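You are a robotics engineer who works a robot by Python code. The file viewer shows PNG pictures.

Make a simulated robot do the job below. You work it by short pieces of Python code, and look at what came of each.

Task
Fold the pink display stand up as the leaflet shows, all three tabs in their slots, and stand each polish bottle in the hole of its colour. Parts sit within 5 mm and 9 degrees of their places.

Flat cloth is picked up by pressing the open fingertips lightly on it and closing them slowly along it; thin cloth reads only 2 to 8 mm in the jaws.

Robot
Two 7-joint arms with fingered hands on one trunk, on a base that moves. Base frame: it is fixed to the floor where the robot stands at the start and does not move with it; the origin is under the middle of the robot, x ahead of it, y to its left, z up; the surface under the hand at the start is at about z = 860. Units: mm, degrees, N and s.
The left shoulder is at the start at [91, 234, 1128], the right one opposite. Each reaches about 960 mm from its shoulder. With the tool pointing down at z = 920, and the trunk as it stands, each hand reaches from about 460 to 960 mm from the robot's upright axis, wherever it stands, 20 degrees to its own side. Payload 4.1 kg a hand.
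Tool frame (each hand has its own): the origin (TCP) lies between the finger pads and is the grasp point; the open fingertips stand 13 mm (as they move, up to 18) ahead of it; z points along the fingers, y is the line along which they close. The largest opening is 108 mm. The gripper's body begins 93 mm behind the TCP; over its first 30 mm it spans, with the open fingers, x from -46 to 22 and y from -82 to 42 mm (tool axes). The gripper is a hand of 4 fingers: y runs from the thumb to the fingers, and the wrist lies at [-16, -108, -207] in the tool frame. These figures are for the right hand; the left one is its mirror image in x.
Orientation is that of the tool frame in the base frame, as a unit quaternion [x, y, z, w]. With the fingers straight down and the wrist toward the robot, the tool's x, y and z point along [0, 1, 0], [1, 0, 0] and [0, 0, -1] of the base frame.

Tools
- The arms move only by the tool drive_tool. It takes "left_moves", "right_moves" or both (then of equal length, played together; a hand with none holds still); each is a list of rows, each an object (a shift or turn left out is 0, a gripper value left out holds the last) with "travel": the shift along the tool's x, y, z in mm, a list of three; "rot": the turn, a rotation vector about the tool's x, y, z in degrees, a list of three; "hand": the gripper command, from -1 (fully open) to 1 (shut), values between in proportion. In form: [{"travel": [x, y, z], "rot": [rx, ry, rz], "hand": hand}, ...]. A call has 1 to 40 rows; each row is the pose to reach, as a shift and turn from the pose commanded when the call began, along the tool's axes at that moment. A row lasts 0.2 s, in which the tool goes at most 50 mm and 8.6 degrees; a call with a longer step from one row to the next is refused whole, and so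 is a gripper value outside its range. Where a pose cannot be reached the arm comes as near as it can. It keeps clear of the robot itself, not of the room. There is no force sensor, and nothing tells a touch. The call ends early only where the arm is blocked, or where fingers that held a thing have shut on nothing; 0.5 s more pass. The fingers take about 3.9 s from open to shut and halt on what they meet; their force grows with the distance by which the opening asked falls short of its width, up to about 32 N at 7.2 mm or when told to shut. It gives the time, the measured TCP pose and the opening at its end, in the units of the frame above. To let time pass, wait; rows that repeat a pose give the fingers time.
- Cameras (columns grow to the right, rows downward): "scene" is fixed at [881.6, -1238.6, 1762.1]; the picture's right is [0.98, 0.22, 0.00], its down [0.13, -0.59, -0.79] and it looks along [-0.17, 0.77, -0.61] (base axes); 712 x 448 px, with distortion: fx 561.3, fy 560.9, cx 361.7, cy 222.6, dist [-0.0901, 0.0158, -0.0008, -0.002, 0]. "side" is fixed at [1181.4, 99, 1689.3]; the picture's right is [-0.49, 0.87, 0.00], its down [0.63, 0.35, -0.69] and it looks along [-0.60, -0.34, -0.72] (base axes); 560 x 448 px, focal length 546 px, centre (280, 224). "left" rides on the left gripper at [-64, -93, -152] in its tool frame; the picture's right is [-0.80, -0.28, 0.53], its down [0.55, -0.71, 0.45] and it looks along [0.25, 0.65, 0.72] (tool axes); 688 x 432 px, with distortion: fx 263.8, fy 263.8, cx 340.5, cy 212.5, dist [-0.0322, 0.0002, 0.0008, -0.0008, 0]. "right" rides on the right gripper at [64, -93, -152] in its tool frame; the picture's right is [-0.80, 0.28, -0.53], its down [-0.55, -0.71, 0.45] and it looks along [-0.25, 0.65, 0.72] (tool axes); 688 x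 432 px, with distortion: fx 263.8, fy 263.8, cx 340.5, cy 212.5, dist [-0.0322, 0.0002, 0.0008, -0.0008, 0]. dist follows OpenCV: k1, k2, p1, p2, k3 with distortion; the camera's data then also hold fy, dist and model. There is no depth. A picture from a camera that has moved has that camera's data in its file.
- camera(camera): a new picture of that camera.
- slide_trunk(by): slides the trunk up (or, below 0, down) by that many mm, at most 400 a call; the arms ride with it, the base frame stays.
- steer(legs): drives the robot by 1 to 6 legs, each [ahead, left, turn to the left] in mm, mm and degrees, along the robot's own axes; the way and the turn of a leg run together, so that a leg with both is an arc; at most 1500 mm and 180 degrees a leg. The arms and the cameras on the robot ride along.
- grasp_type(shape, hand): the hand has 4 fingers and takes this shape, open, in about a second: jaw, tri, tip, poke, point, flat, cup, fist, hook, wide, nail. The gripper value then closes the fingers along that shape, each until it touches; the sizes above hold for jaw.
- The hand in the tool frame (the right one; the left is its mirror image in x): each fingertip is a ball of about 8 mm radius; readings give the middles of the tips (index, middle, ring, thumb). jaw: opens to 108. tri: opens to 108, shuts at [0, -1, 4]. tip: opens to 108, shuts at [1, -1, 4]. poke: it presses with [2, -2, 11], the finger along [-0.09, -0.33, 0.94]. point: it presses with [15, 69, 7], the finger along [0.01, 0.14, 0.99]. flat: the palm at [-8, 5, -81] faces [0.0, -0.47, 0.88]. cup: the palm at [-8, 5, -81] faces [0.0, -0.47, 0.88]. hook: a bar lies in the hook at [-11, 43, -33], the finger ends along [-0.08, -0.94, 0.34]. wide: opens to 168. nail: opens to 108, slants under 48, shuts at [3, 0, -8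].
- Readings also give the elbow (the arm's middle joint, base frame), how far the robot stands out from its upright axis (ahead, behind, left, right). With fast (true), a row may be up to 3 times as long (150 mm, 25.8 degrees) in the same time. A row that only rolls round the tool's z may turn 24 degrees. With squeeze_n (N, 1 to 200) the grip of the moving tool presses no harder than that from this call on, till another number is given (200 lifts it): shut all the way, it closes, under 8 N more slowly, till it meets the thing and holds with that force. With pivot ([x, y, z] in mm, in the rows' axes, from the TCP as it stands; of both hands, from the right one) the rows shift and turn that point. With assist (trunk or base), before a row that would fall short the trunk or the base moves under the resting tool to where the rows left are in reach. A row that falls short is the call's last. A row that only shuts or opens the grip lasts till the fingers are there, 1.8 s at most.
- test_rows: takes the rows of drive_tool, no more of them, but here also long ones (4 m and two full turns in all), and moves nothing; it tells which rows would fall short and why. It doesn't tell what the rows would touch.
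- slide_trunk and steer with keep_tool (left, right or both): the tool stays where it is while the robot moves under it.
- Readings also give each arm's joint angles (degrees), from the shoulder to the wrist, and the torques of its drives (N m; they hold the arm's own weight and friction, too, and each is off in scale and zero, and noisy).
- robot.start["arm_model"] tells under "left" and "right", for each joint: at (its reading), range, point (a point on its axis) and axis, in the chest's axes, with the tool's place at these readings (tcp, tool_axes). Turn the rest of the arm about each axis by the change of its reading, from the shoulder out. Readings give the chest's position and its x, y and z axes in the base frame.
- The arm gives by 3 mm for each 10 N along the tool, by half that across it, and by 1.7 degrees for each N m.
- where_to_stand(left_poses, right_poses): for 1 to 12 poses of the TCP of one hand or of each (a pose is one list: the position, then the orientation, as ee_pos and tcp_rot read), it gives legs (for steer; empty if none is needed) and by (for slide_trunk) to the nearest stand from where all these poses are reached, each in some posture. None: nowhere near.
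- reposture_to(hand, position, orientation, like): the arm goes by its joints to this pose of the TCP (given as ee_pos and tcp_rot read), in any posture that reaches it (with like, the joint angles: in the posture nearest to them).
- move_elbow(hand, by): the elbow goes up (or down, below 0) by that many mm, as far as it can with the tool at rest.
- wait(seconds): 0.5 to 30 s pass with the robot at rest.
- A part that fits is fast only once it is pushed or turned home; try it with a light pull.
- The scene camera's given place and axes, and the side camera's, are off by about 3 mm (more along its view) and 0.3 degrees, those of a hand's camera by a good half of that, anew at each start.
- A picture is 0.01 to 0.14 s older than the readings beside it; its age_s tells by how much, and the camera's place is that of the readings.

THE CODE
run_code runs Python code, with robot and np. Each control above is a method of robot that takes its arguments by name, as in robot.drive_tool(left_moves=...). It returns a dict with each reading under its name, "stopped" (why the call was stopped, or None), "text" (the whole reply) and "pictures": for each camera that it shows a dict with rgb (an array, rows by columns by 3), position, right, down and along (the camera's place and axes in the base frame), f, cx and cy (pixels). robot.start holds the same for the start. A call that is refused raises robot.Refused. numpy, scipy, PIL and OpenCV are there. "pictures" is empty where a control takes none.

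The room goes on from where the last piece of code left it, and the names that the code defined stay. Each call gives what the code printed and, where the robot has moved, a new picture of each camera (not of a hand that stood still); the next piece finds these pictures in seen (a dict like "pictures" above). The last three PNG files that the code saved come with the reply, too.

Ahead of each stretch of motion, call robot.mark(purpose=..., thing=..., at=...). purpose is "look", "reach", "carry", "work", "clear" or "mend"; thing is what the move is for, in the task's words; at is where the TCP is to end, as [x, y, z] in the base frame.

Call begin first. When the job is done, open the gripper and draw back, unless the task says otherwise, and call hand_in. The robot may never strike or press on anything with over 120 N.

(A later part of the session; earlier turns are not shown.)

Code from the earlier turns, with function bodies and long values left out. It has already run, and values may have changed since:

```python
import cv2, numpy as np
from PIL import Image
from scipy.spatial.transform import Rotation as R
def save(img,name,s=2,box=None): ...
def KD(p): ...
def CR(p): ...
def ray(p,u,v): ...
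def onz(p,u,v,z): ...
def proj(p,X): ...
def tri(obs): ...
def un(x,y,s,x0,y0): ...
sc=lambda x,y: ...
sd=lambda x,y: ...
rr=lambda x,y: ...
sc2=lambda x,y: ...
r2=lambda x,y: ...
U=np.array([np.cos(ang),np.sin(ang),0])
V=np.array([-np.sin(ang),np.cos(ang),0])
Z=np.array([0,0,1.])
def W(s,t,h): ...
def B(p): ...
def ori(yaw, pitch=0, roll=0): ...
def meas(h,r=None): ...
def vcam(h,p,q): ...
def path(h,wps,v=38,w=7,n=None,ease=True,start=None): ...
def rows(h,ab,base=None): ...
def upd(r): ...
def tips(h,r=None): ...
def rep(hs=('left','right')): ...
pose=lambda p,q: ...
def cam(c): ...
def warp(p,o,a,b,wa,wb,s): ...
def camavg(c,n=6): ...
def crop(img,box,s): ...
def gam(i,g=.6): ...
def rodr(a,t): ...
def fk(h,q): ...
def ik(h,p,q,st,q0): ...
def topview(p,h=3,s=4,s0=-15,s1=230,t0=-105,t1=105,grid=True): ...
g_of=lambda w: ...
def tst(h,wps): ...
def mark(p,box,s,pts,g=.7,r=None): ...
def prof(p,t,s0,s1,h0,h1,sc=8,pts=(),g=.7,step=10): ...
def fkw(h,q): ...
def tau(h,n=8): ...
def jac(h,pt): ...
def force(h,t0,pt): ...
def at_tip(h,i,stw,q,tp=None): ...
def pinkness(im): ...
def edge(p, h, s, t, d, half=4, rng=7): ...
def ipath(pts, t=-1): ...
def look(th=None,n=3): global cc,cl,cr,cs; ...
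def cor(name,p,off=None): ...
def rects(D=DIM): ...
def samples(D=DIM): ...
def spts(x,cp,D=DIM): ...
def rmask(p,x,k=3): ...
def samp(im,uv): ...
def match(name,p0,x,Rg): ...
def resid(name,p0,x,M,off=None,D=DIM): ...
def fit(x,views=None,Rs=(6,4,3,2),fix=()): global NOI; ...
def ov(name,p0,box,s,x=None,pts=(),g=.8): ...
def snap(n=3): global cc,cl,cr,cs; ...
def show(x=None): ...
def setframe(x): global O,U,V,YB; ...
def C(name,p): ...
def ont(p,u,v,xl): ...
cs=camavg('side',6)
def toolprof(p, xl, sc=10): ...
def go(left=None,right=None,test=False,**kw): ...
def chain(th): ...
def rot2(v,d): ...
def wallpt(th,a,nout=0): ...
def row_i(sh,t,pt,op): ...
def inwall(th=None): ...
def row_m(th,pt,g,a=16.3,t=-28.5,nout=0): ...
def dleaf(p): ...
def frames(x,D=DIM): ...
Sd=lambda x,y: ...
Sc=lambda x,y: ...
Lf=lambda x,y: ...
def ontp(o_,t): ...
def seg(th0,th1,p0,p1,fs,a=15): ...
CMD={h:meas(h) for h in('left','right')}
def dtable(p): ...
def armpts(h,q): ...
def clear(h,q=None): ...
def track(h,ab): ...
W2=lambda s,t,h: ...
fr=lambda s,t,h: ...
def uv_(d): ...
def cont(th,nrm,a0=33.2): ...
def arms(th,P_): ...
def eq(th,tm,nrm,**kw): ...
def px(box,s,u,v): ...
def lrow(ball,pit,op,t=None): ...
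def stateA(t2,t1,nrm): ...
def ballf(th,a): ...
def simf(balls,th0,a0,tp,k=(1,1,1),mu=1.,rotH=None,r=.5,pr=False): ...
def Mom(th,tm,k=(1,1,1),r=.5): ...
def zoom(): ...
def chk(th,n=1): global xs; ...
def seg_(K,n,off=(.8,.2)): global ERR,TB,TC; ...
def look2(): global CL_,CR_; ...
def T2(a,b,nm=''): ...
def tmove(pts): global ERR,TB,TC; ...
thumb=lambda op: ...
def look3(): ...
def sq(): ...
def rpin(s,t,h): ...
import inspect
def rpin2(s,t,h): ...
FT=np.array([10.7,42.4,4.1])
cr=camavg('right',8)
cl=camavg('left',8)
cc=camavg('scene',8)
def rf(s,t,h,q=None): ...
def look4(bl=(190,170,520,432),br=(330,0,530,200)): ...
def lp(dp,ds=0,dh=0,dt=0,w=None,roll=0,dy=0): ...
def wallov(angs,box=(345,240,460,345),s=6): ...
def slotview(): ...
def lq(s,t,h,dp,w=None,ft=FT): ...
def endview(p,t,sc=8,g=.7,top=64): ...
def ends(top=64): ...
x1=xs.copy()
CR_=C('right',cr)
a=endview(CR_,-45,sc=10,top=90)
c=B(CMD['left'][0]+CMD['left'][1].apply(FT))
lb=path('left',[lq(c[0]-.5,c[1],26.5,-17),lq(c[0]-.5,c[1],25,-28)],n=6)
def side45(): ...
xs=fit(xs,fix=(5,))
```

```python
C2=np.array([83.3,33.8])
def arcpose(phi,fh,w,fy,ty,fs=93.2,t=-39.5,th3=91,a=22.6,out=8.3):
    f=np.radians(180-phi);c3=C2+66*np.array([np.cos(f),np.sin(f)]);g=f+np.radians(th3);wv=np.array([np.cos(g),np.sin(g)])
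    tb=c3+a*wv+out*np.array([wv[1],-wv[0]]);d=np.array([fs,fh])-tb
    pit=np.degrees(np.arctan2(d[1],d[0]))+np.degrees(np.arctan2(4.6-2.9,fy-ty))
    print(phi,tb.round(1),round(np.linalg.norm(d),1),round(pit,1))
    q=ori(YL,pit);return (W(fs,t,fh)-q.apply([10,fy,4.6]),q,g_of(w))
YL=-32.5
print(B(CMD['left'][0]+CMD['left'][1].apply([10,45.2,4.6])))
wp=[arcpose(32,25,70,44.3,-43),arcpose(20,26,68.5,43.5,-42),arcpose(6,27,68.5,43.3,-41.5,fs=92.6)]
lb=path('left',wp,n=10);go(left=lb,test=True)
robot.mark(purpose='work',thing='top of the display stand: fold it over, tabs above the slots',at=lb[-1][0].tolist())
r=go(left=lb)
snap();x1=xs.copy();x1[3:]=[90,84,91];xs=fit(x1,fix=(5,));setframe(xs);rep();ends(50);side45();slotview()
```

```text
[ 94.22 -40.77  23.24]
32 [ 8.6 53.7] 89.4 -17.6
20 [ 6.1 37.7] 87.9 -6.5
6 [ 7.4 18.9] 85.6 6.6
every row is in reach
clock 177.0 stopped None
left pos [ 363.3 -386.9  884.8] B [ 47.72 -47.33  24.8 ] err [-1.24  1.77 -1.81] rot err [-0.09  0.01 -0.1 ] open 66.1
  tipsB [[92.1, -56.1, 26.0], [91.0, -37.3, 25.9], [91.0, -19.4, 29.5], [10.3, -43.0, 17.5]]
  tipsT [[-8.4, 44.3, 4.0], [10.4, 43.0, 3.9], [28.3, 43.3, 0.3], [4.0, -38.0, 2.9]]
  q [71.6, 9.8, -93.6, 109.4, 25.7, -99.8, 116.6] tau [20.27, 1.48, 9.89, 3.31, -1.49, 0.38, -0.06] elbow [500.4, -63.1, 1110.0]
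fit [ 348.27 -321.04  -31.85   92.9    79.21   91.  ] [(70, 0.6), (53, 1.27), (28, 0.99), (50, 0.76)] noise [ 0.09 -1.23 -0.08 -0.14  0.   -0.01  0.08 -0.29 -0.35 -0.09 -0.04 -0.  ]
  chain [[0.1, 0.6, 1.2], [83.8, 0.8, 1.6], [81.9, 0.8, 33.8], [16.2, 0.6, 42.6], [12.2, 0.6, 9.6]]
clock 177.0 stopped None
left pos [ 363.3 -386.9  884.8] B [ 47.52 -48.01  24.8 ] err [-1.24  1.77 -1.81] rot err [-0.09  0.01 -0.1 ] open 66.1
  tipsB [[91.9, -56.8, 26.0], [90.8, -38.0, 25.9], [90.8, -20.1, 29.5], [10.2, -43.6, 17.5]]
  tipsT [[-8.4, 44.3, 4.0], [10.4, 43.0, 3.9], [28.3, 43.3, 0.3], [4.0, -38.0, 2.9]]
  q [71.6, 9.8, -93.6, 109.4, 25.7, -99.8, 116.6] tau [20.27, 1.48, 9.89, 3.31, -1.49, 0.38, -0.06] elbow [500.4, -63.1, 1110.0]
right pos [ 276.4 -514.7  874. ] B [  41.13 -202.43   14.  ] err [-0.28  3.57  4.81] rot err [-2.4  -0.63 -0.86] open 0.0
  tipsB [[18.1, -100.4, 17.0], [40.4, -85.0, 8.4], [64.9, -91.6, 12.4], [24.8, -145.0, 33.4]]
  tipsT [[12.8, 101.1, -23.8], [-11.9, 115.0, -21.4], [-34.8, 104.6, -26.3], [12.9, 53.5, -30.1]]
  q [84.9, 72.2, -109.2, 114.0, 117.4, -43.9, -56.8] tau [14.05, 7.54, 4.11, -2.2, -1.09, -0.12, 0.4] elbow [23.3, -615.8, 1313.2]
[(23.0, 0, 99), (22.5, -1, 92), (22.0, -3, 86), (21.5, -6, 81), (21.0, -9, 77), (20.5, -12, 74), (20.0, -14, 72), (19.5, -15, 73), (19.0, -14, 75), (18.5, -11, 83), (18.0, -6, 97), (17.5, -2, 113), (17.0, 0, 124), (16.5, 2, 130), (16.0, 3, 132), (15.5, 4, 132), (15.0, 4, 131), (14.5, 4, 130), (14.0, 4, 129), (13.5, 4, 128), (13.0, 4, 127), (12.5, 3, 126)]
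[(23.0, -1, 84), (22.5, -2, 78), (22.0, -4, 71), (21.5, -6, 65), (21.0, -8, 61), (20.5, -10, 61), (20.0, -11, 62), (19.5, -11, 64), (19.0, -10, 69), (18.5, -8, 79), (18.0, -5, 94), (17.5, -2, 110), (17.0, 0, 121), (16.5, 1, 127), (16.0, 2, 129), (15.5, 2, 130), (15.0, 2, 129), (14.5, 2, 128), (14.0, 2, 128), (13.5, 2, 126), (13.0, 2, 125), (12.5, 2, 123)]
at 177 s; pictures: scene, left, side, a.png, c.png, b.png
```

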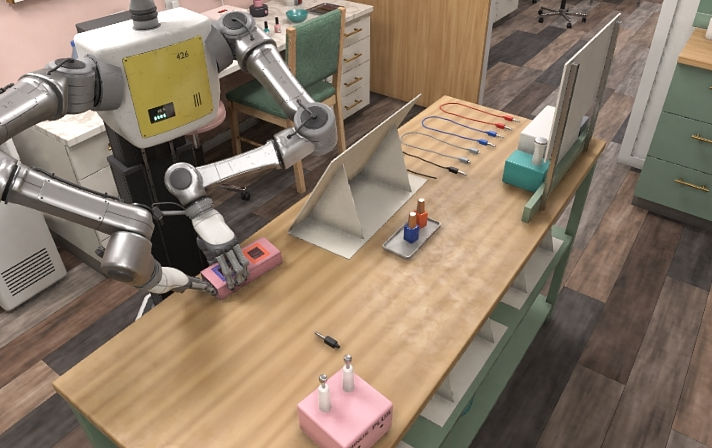

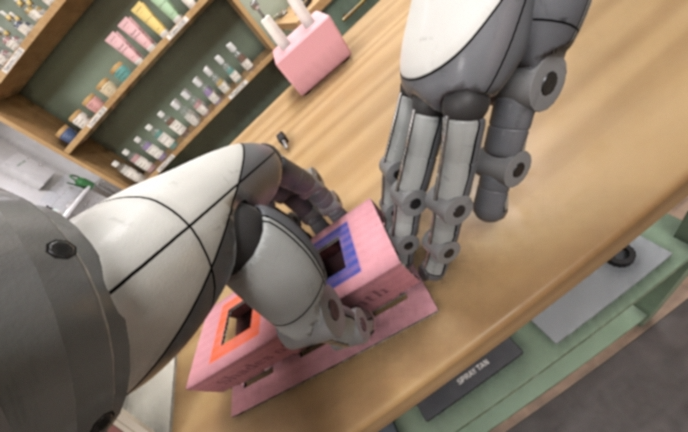

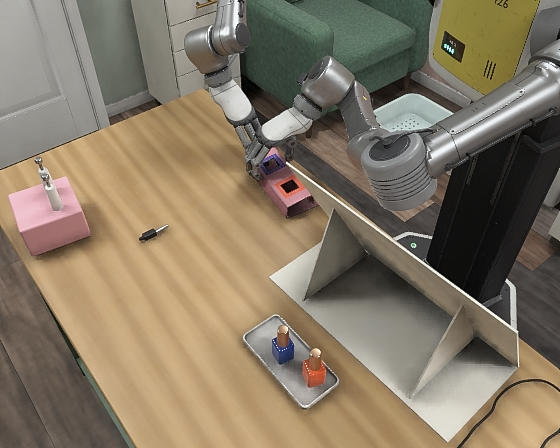

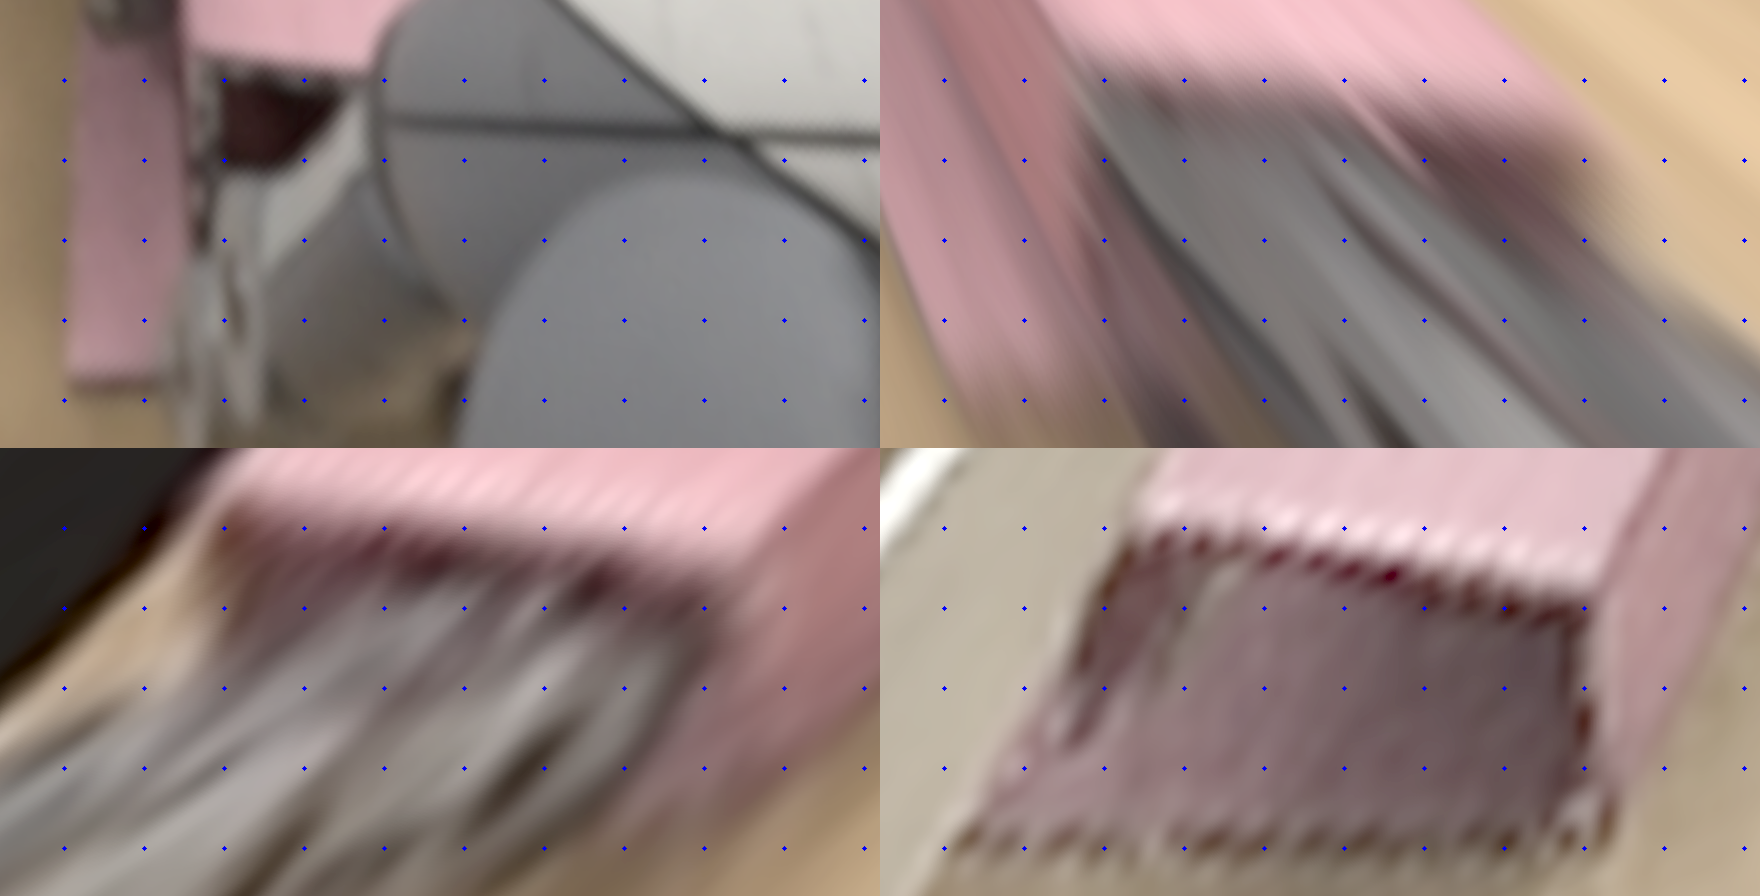

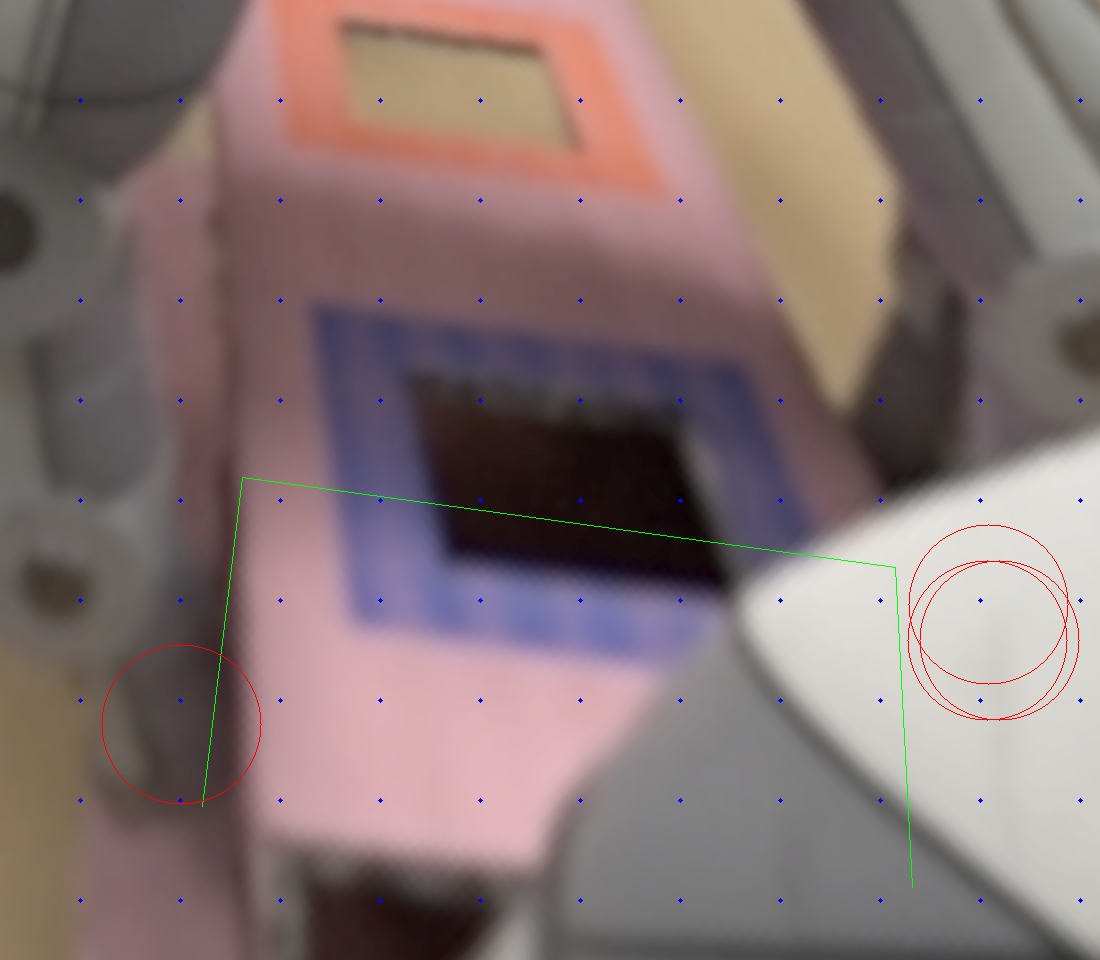

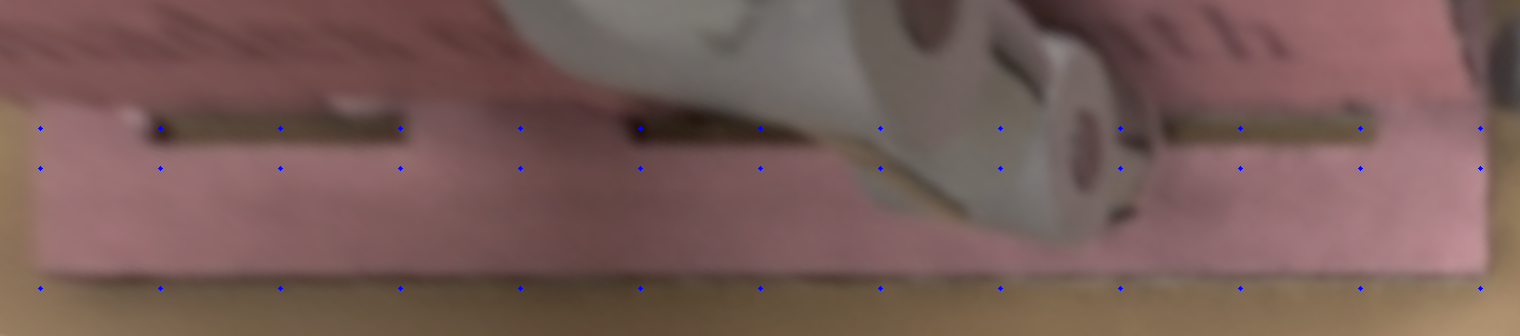

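```python
def dl(ds=0,dh=0,dt=0,w=None,dp=0):
    p,q=CMD['left']
    if dp:
        pv=p+q.apply([10,43,4]);q=q*R.from_euler('x',-dp,degrees=True);p=pv-q.apply([10,43,4])
    return (p+ds*U+dh*Z+dt*V,q,None if w is None else g_of(w))
lb=path('left',[dl(-.4,-3.5)],n=4)
r=go(left=lb)
snap();x1=xs.copy();x1[3:]=[92,84,96];xs=fit(x1,fix=(5,));setframe(xs);ends(50);side45();slotview()
```

```text
clock 178.4 stopped None
left pos [ 362.8 -387.4  883.8] B [ 47.36 -48.7   23.8 ] err [-1.    1.08  0.69] rot err [-0.09  0.01 -0.1 ] open 66.7
  tipsB [[91.0, -58.1, 24.5], [91.4, -39.3, 24.2], [90.1, -22.2, 29.5], [10.0, -44.3, 16.5]]
  tipsT [[-9.0, 43.5, 4.4], [9.8, 43.7, 4.7], [26.9, 42.9, -0.7], [4.0, -38.0, 2.9]]
  q [71.4, 9.7, -93.9, 109.2, 25.4, -99.6, 116.6] tau [20.04, 1.0, 8.74, 3.72, -1.06, 0.13, -0.25] elbow [498.3, -61.2, 1112.0]
fit [ 348.11 -321.09  -31.8    93.4    81.63   96.  ] [(69, 0.47), (51, 1.11), (25, 0.72), (54, 0.9)] noise [ 0.22 -0.98 -0.39 -0.11  0.01 -0.08  0.33 -0.49 -0.25 -0.19 -0.1   0.02]
  chain [[-0.1, -0.1, 1.2], [83.6, -0.1, 1.6], [81.4, -0.1, 33.8], [15.3, -0.1, 39.2], [15.9, -0.1, 6.0]]
[(23.0, 2, 122), (22.5, 2, 125), (22.0, 2, 127), (21.5, 2, 128), (21.0, 2, 127), (20.5, 2, 127), (20.0, 2, 126), (19.5, 2, 126), (19.0, 2, 125), (18.5, 2, 124), (18.0, 2, 123), (17.5, 2, 121), (17.0, 2, 119), (16.5, 2, 118), (16.0, 3, 116), (15.5, 3, 115), (15.0, 3, 115), (14.5, 3, 116), (14.0, 4, 116), (13.5, 4, 116), (13.0, 4, 116), (12.5, 4, 116)]
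[(23.0, 0, 95), (22.5, 0, 98), (22.0, 0, 101), (21.5, 0, 102), (21.0, 0, 103), (20.5, 0, 103), (20.0, 0, 103), (19.5, 0, 103), (19.0, 0, 103), (18.5, 0, 103), (18.0, 0, 102), (17.5, 0, 100), (17.0, 0, 99), (16.5, 0, 99), (16.0, 1, 100), (15.5, 1, 102), (15.0, 2, 104), (14.5, 2, 106), (14.0, 2, 106), (13.5, 2, 106), (13.0, 2, 106), (12.5, 2, 106)]
at 179 s; pictures: scene, left, side, a.png, c.png, b.png
```

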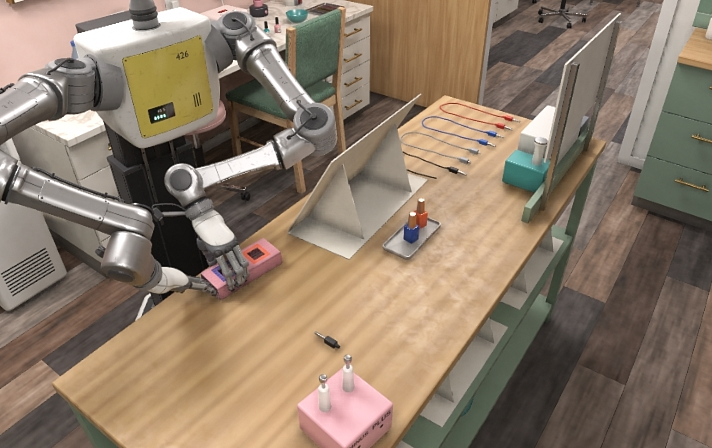

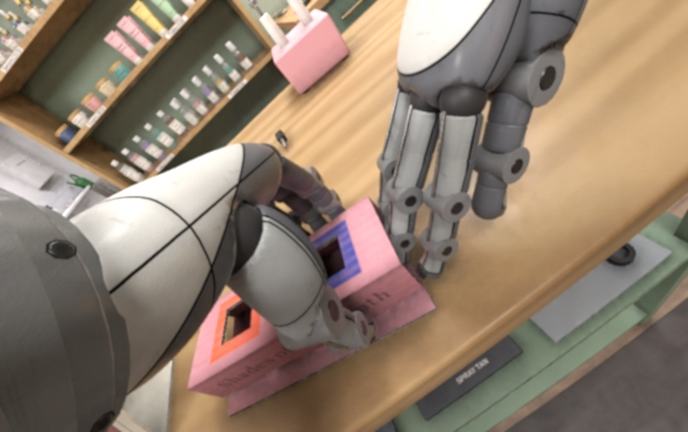

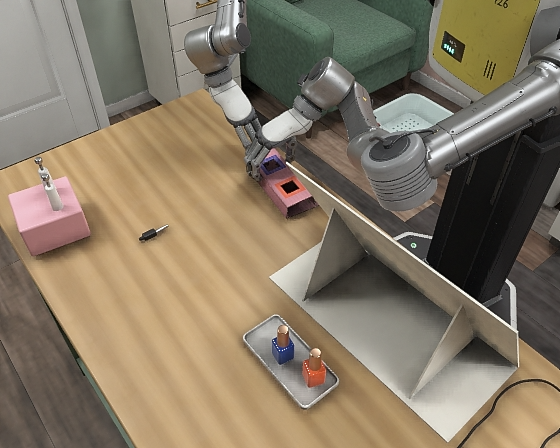

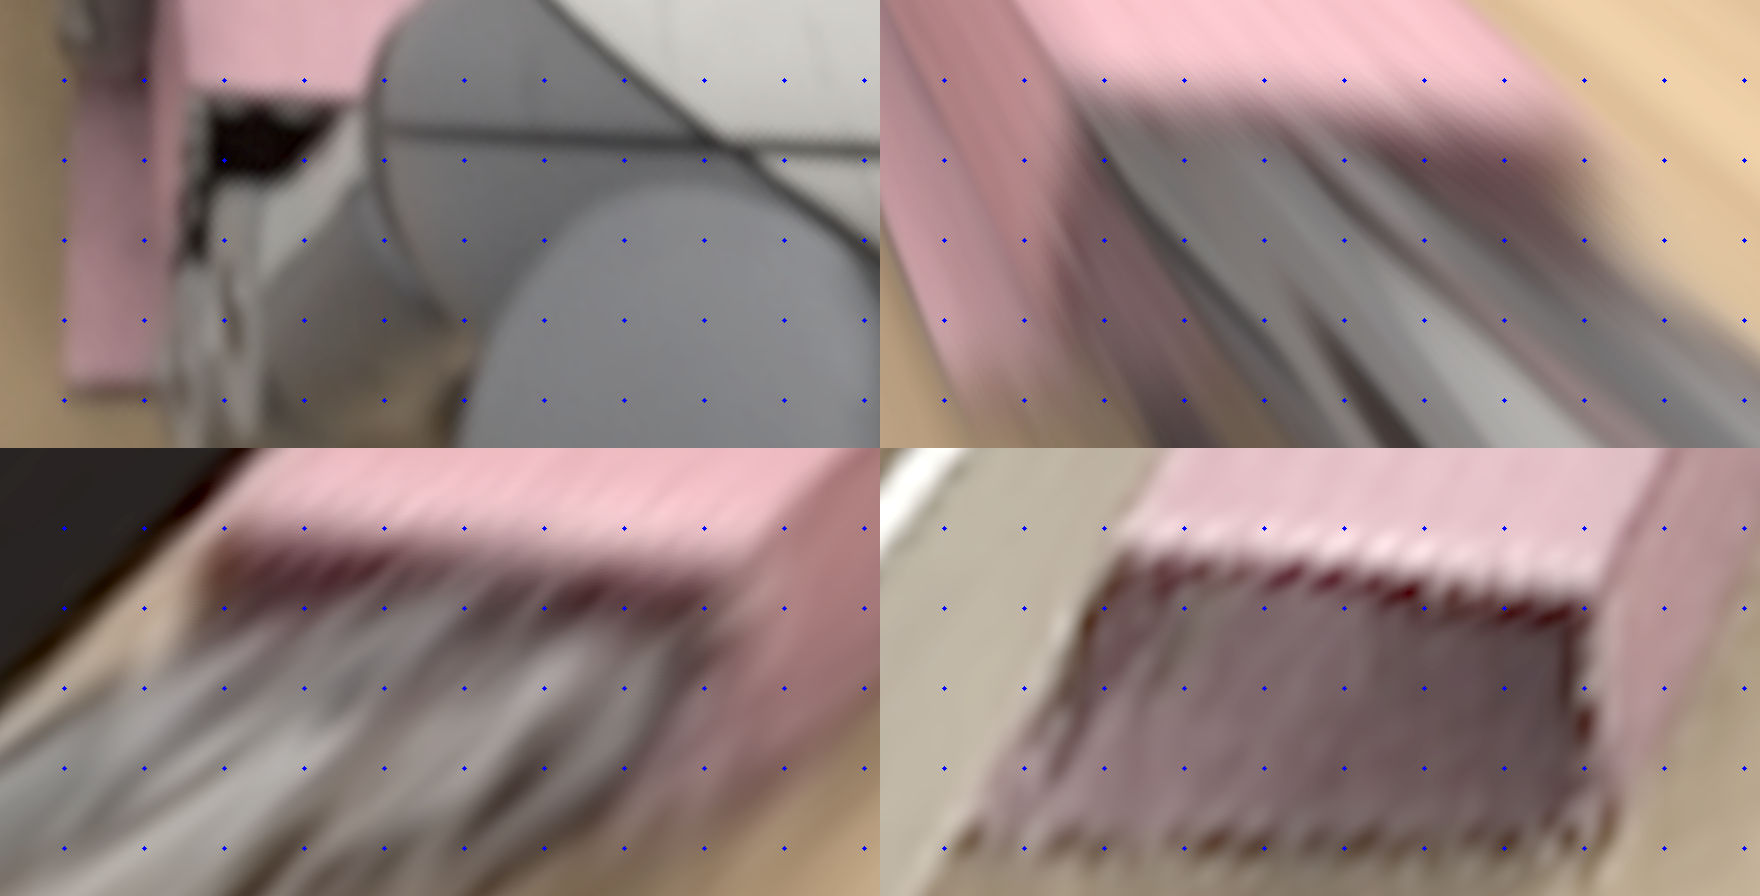

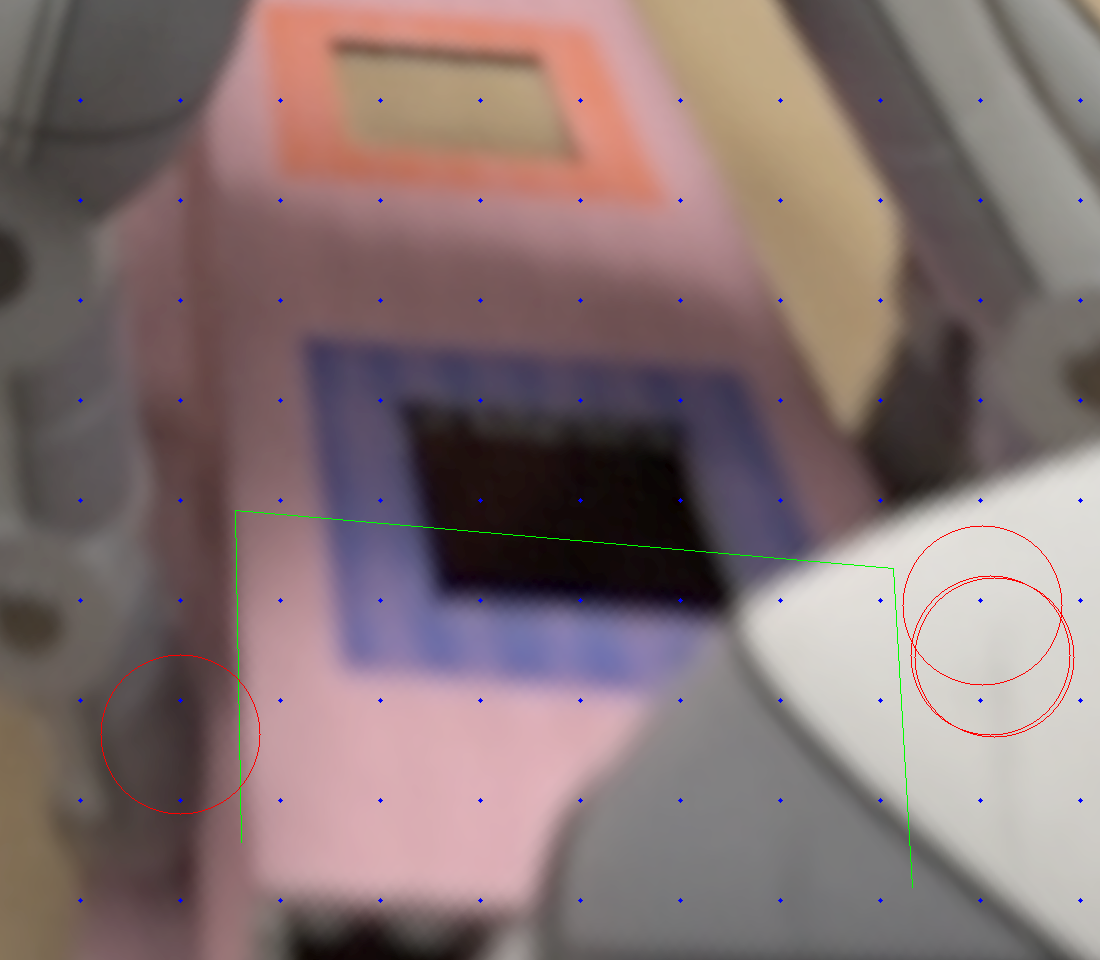

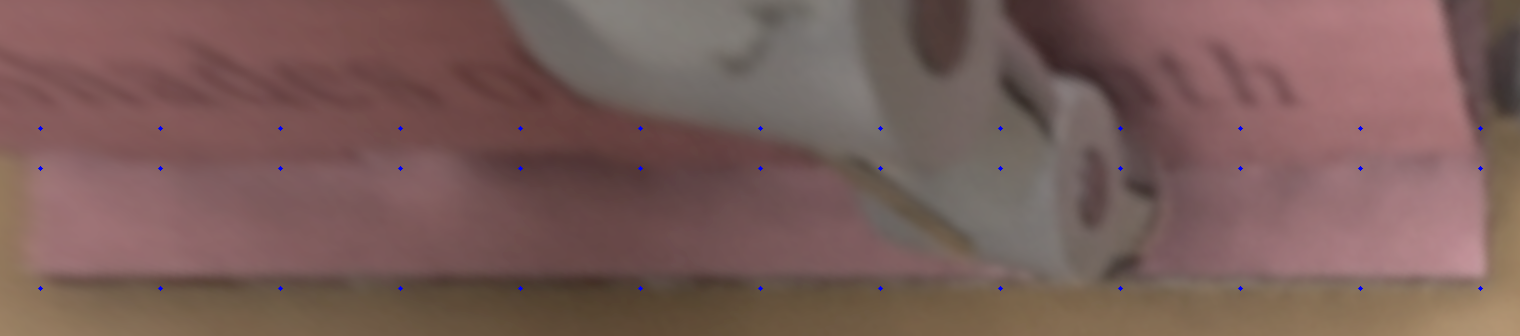

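```python
la=path('left',[dl(0,-4.2)],n=3,ease=False)
tg=dl(2.3,-7,w=65.8)
lb=path('left',[tg],n=5,start=la[-1][:2])
robot.mark(purpose='work',thing='front wall of the display stand: slide the tabs into their slots',at=lb[-1][0].tolist())
r=go(left=la+lb)
snap();x1=xs.copy();x1[3:]=[90,89,91];xs=fit(x1,fix=(5,));setframe(xs);ends(50);side45();slotview()
```

```text
clock 181.2 stopped None
left pos [ 362.2 -390.3  881.4] B [ 48.45 -51.4   21.4 ] err [-2.28 -1.7   5.29] rot err [ 0.47 -0.06 -0.36] open 69.3
  tipsB [[90.2, -60.7, 20.0], [89.6, -41.7, 22.2], [89.2, -24.0, 24.4], [7.1, -47.3, 14.5]]
  tipsT [[-9.0, 41.4, 5.8], [9.9, 40.9, 3.6], [27.6, 40.7, 1.3], [3.9, -41.9, 2.5]]
  q [71.2, 9.7, -93.6, 108.3, 25.6, -98.9, 116.2] tau [16.28, 0.26, 5.74, 3.31, 0.7, 0.68, -0.37] elbow [498.8, -65.1, 1112.3]
fit [ 347.82 -320.88  -31.83   90.42   87.26   91.  ] [(62, 0.66), (49, 0.86), (26, 0.85), (56, 0.85)] noise [-0.15 -1.83 -0.58 -0.09  0.09 -0.04  0.36 -0.45 -0.46 -0.15 -0.15 -0.04]
  chain [[-0.4, 0.0, 1.2], [83.3, -0.0, 1.6], [82.8, -0.0, 33.8], [16.6, 0.0, 36.2], [15.8, 0.0, 3.0]]
[(23.0, 2, 112), (22.5, 2, 112), (22.0, 2, 111), (21.5, 2, 110), (21.0, 2, 109), (20.5, 2, 107), (20.0, 2, 104), (19.5, 2, 102), (19.0, 2, 99), (18.5, 2, 98), (18.0, 2, 99), (17.5, 3, 100), (17.0, 3, 102), (16.5, 3, 103), (16.0, 3, 103), (15.5, 3, 103), (15.0, 3, 104), (14.5, 3, 104), (14.0, 3, 105), (13.5, 3, 106), (13.0, 3, 107), (12.5, 3, 109)]
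[(23.0, 0, 91), (22.5, 0, 92), (22.0, 0, 92), (21.5, 0, 91), (21.0, 0, 90), (20.5, 0, 89), (20.0, 0, 88), (19.5, 0, 86), (19.0, 0, 84), (18.5, 0, 82), (18.0, 0, 81), (17.5, 0, 81), (17.0, 1, 81), (16.5, 1, 82), (16.0, 1, 83), (15.5, 1, 84), (15.0, 1, 86), (14.5, 1, 88), (14.0, 1, 89), (13.5, 1, 91), (13.0, 1, 92), (12.5, 1, 93)]
at 181 s; pictures: scene, side, a.png, c.png, b.png
```

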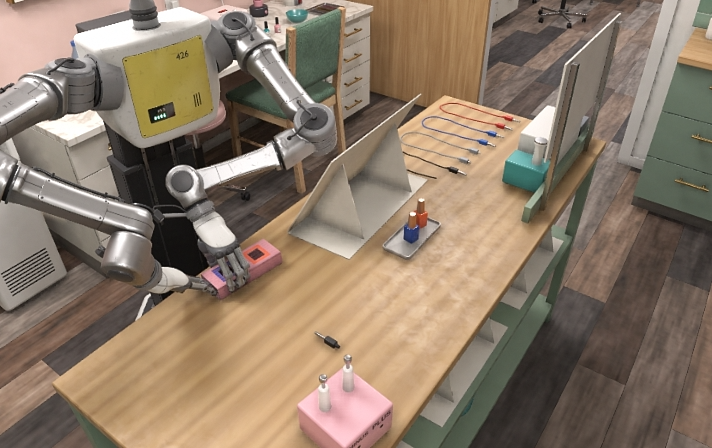

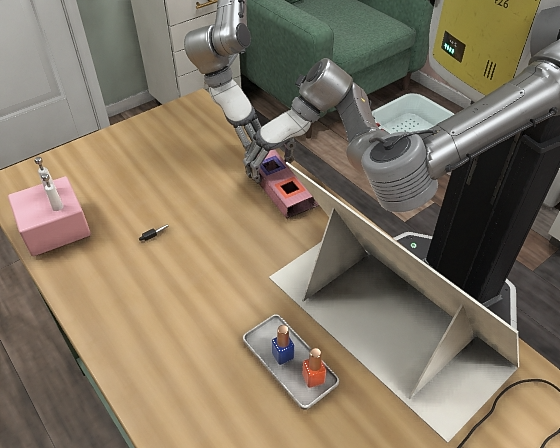

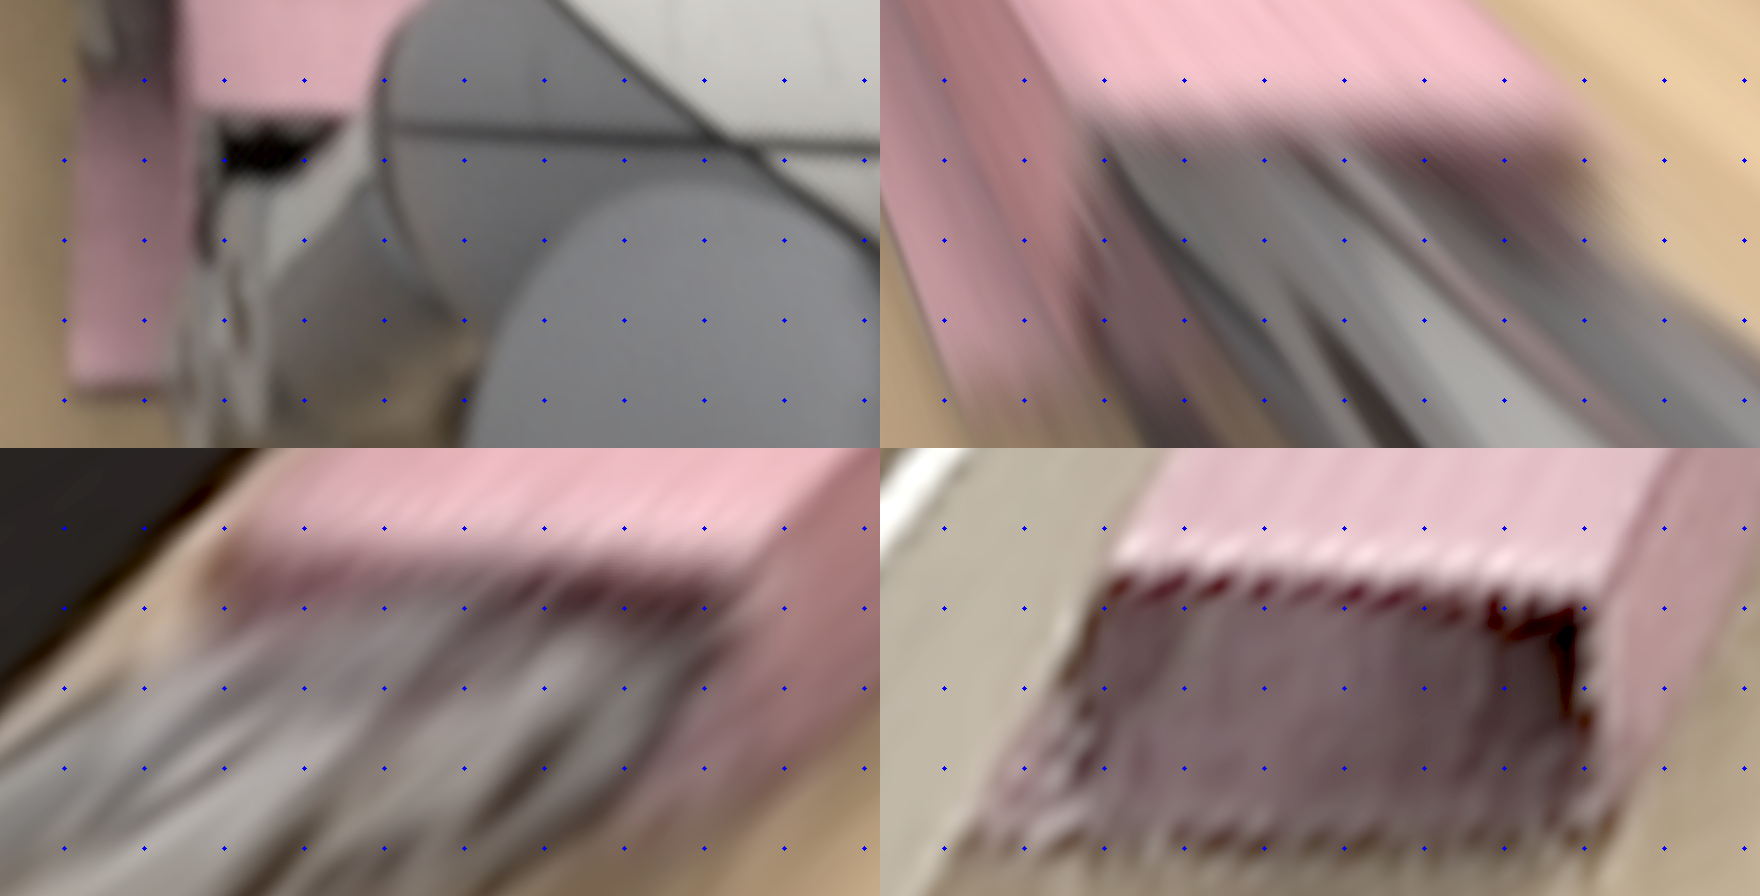

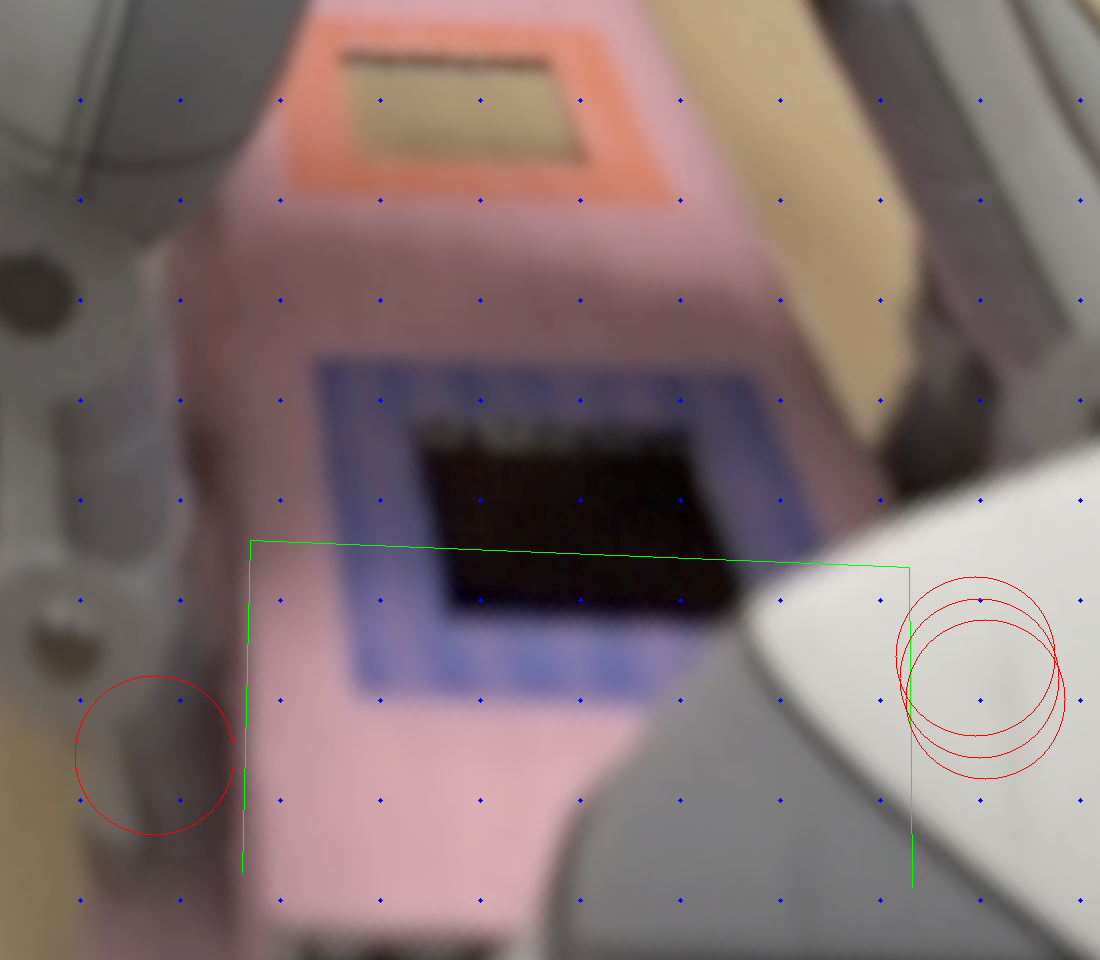

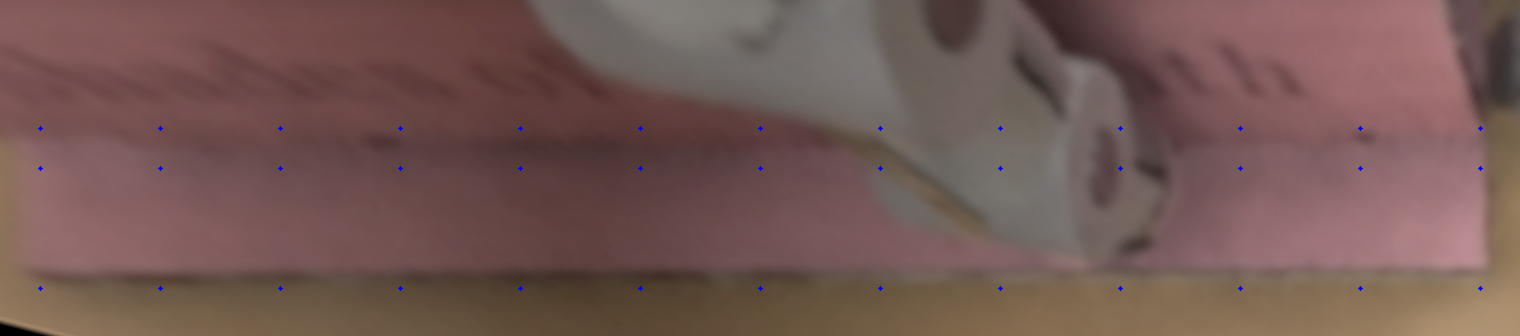

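```python
lb=path('left',[dl(1.6,1.5)],n=4)
r=go(left=lb)
snap();x1=xs.copy();x1[3:]=[90,89,91];xs=fit(x1,fix=(5,));setframe(xs);ends(50);side45();slotview()
```

```text
clock 182.5 stopped None
left pos [ 362.6 -390.7  880.9] B [ 49.38 -51.52  20.9 ] err [-3.33 -1.83  3.29] rot err [ 0.58 -0.01 -0.2 ] open 66.7
  tipsB [[92.5, -61.6, 19.9], [90.5, -42.0, 21.6], [90.3, -23.6, 25.2], [8.0, -47.3, 14.0]]
  tipsT [[-9.7, 42.9, 5.5], [9.9, 40.9, 3.6], [28.3, 40.9, 0.0], [3.9, -41.9, 2.5]]
  q [71.1, 9.7, -93.6, 108.2, 25.7, -98.6, 116.0] tau [18.93, 0.71, 7.14, 1.79, -0.94, 0.13, -0.14] elbow [498.8, -65.1, 1112.3]
fit [ 348.02 -320.81  -31.84   89.59   87.73   91.  ] [(60, 0.58), (50, 0.77), (25, 0.6), (54, 0.65)] noise [ 0.2  -0.75 -0.32 -0.08  0.01 -0.    0.36 -0.47 -0.46 -0.16 -0.15 -0.04]
  chain [[0.1, 0.2, 1.2], [83.8, 0.2, 1.5], [83.8, 0.2, 33.8], [17.5, 0.2, 36.6], [16.6, 0.2, 3.5]]
[(23.0, 2, 123), (22.5, 2, 125), (22.0, 2, 126), (21.5, 2, 127), (21.0, 2, 126), (20.5, 2, 125), (20.0, 2, 123), (19.5, 2, 120), (19.0, 2, 117), (18.5, 2, 113), (18.0, 2, 110), (17.5, 2, 108), (17.0, 3, 109), (16.5, 3, 110), (16.0, 3, 112), (15.5, 4, 113), (15.0, 4, 113), (14.5, 4, 114), (14.0, 4, 115), (13.5, 3, 117), (13.0, 4, 118), (12.5, 4, 119)]
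[(23.0, 0, 95), (22.5, 0, 98), (22.0, 0, 101), (21.5, 0, 102), (21.0, 0, 102), (20.5, 0, 102), (20.0, 0, 102), (19.5, 0, 101), (19.0, 0, 99), (18.5, 0, 97), (18.0, 0, 95), (17.5, 0, 93), (17.0, 0, 91), (16.5, 0, 90), (16.0, 1, 90), (15.5, 1, 90), (15.0, 1, 92), (14.5, 1, 93), (14.0, 2, 95), (13.5, 2, 97), (13.0, 1, 99), (12.5, 1, 101)]
at 182 s; pictures: scene, side, a.png, c.png, b.png
```

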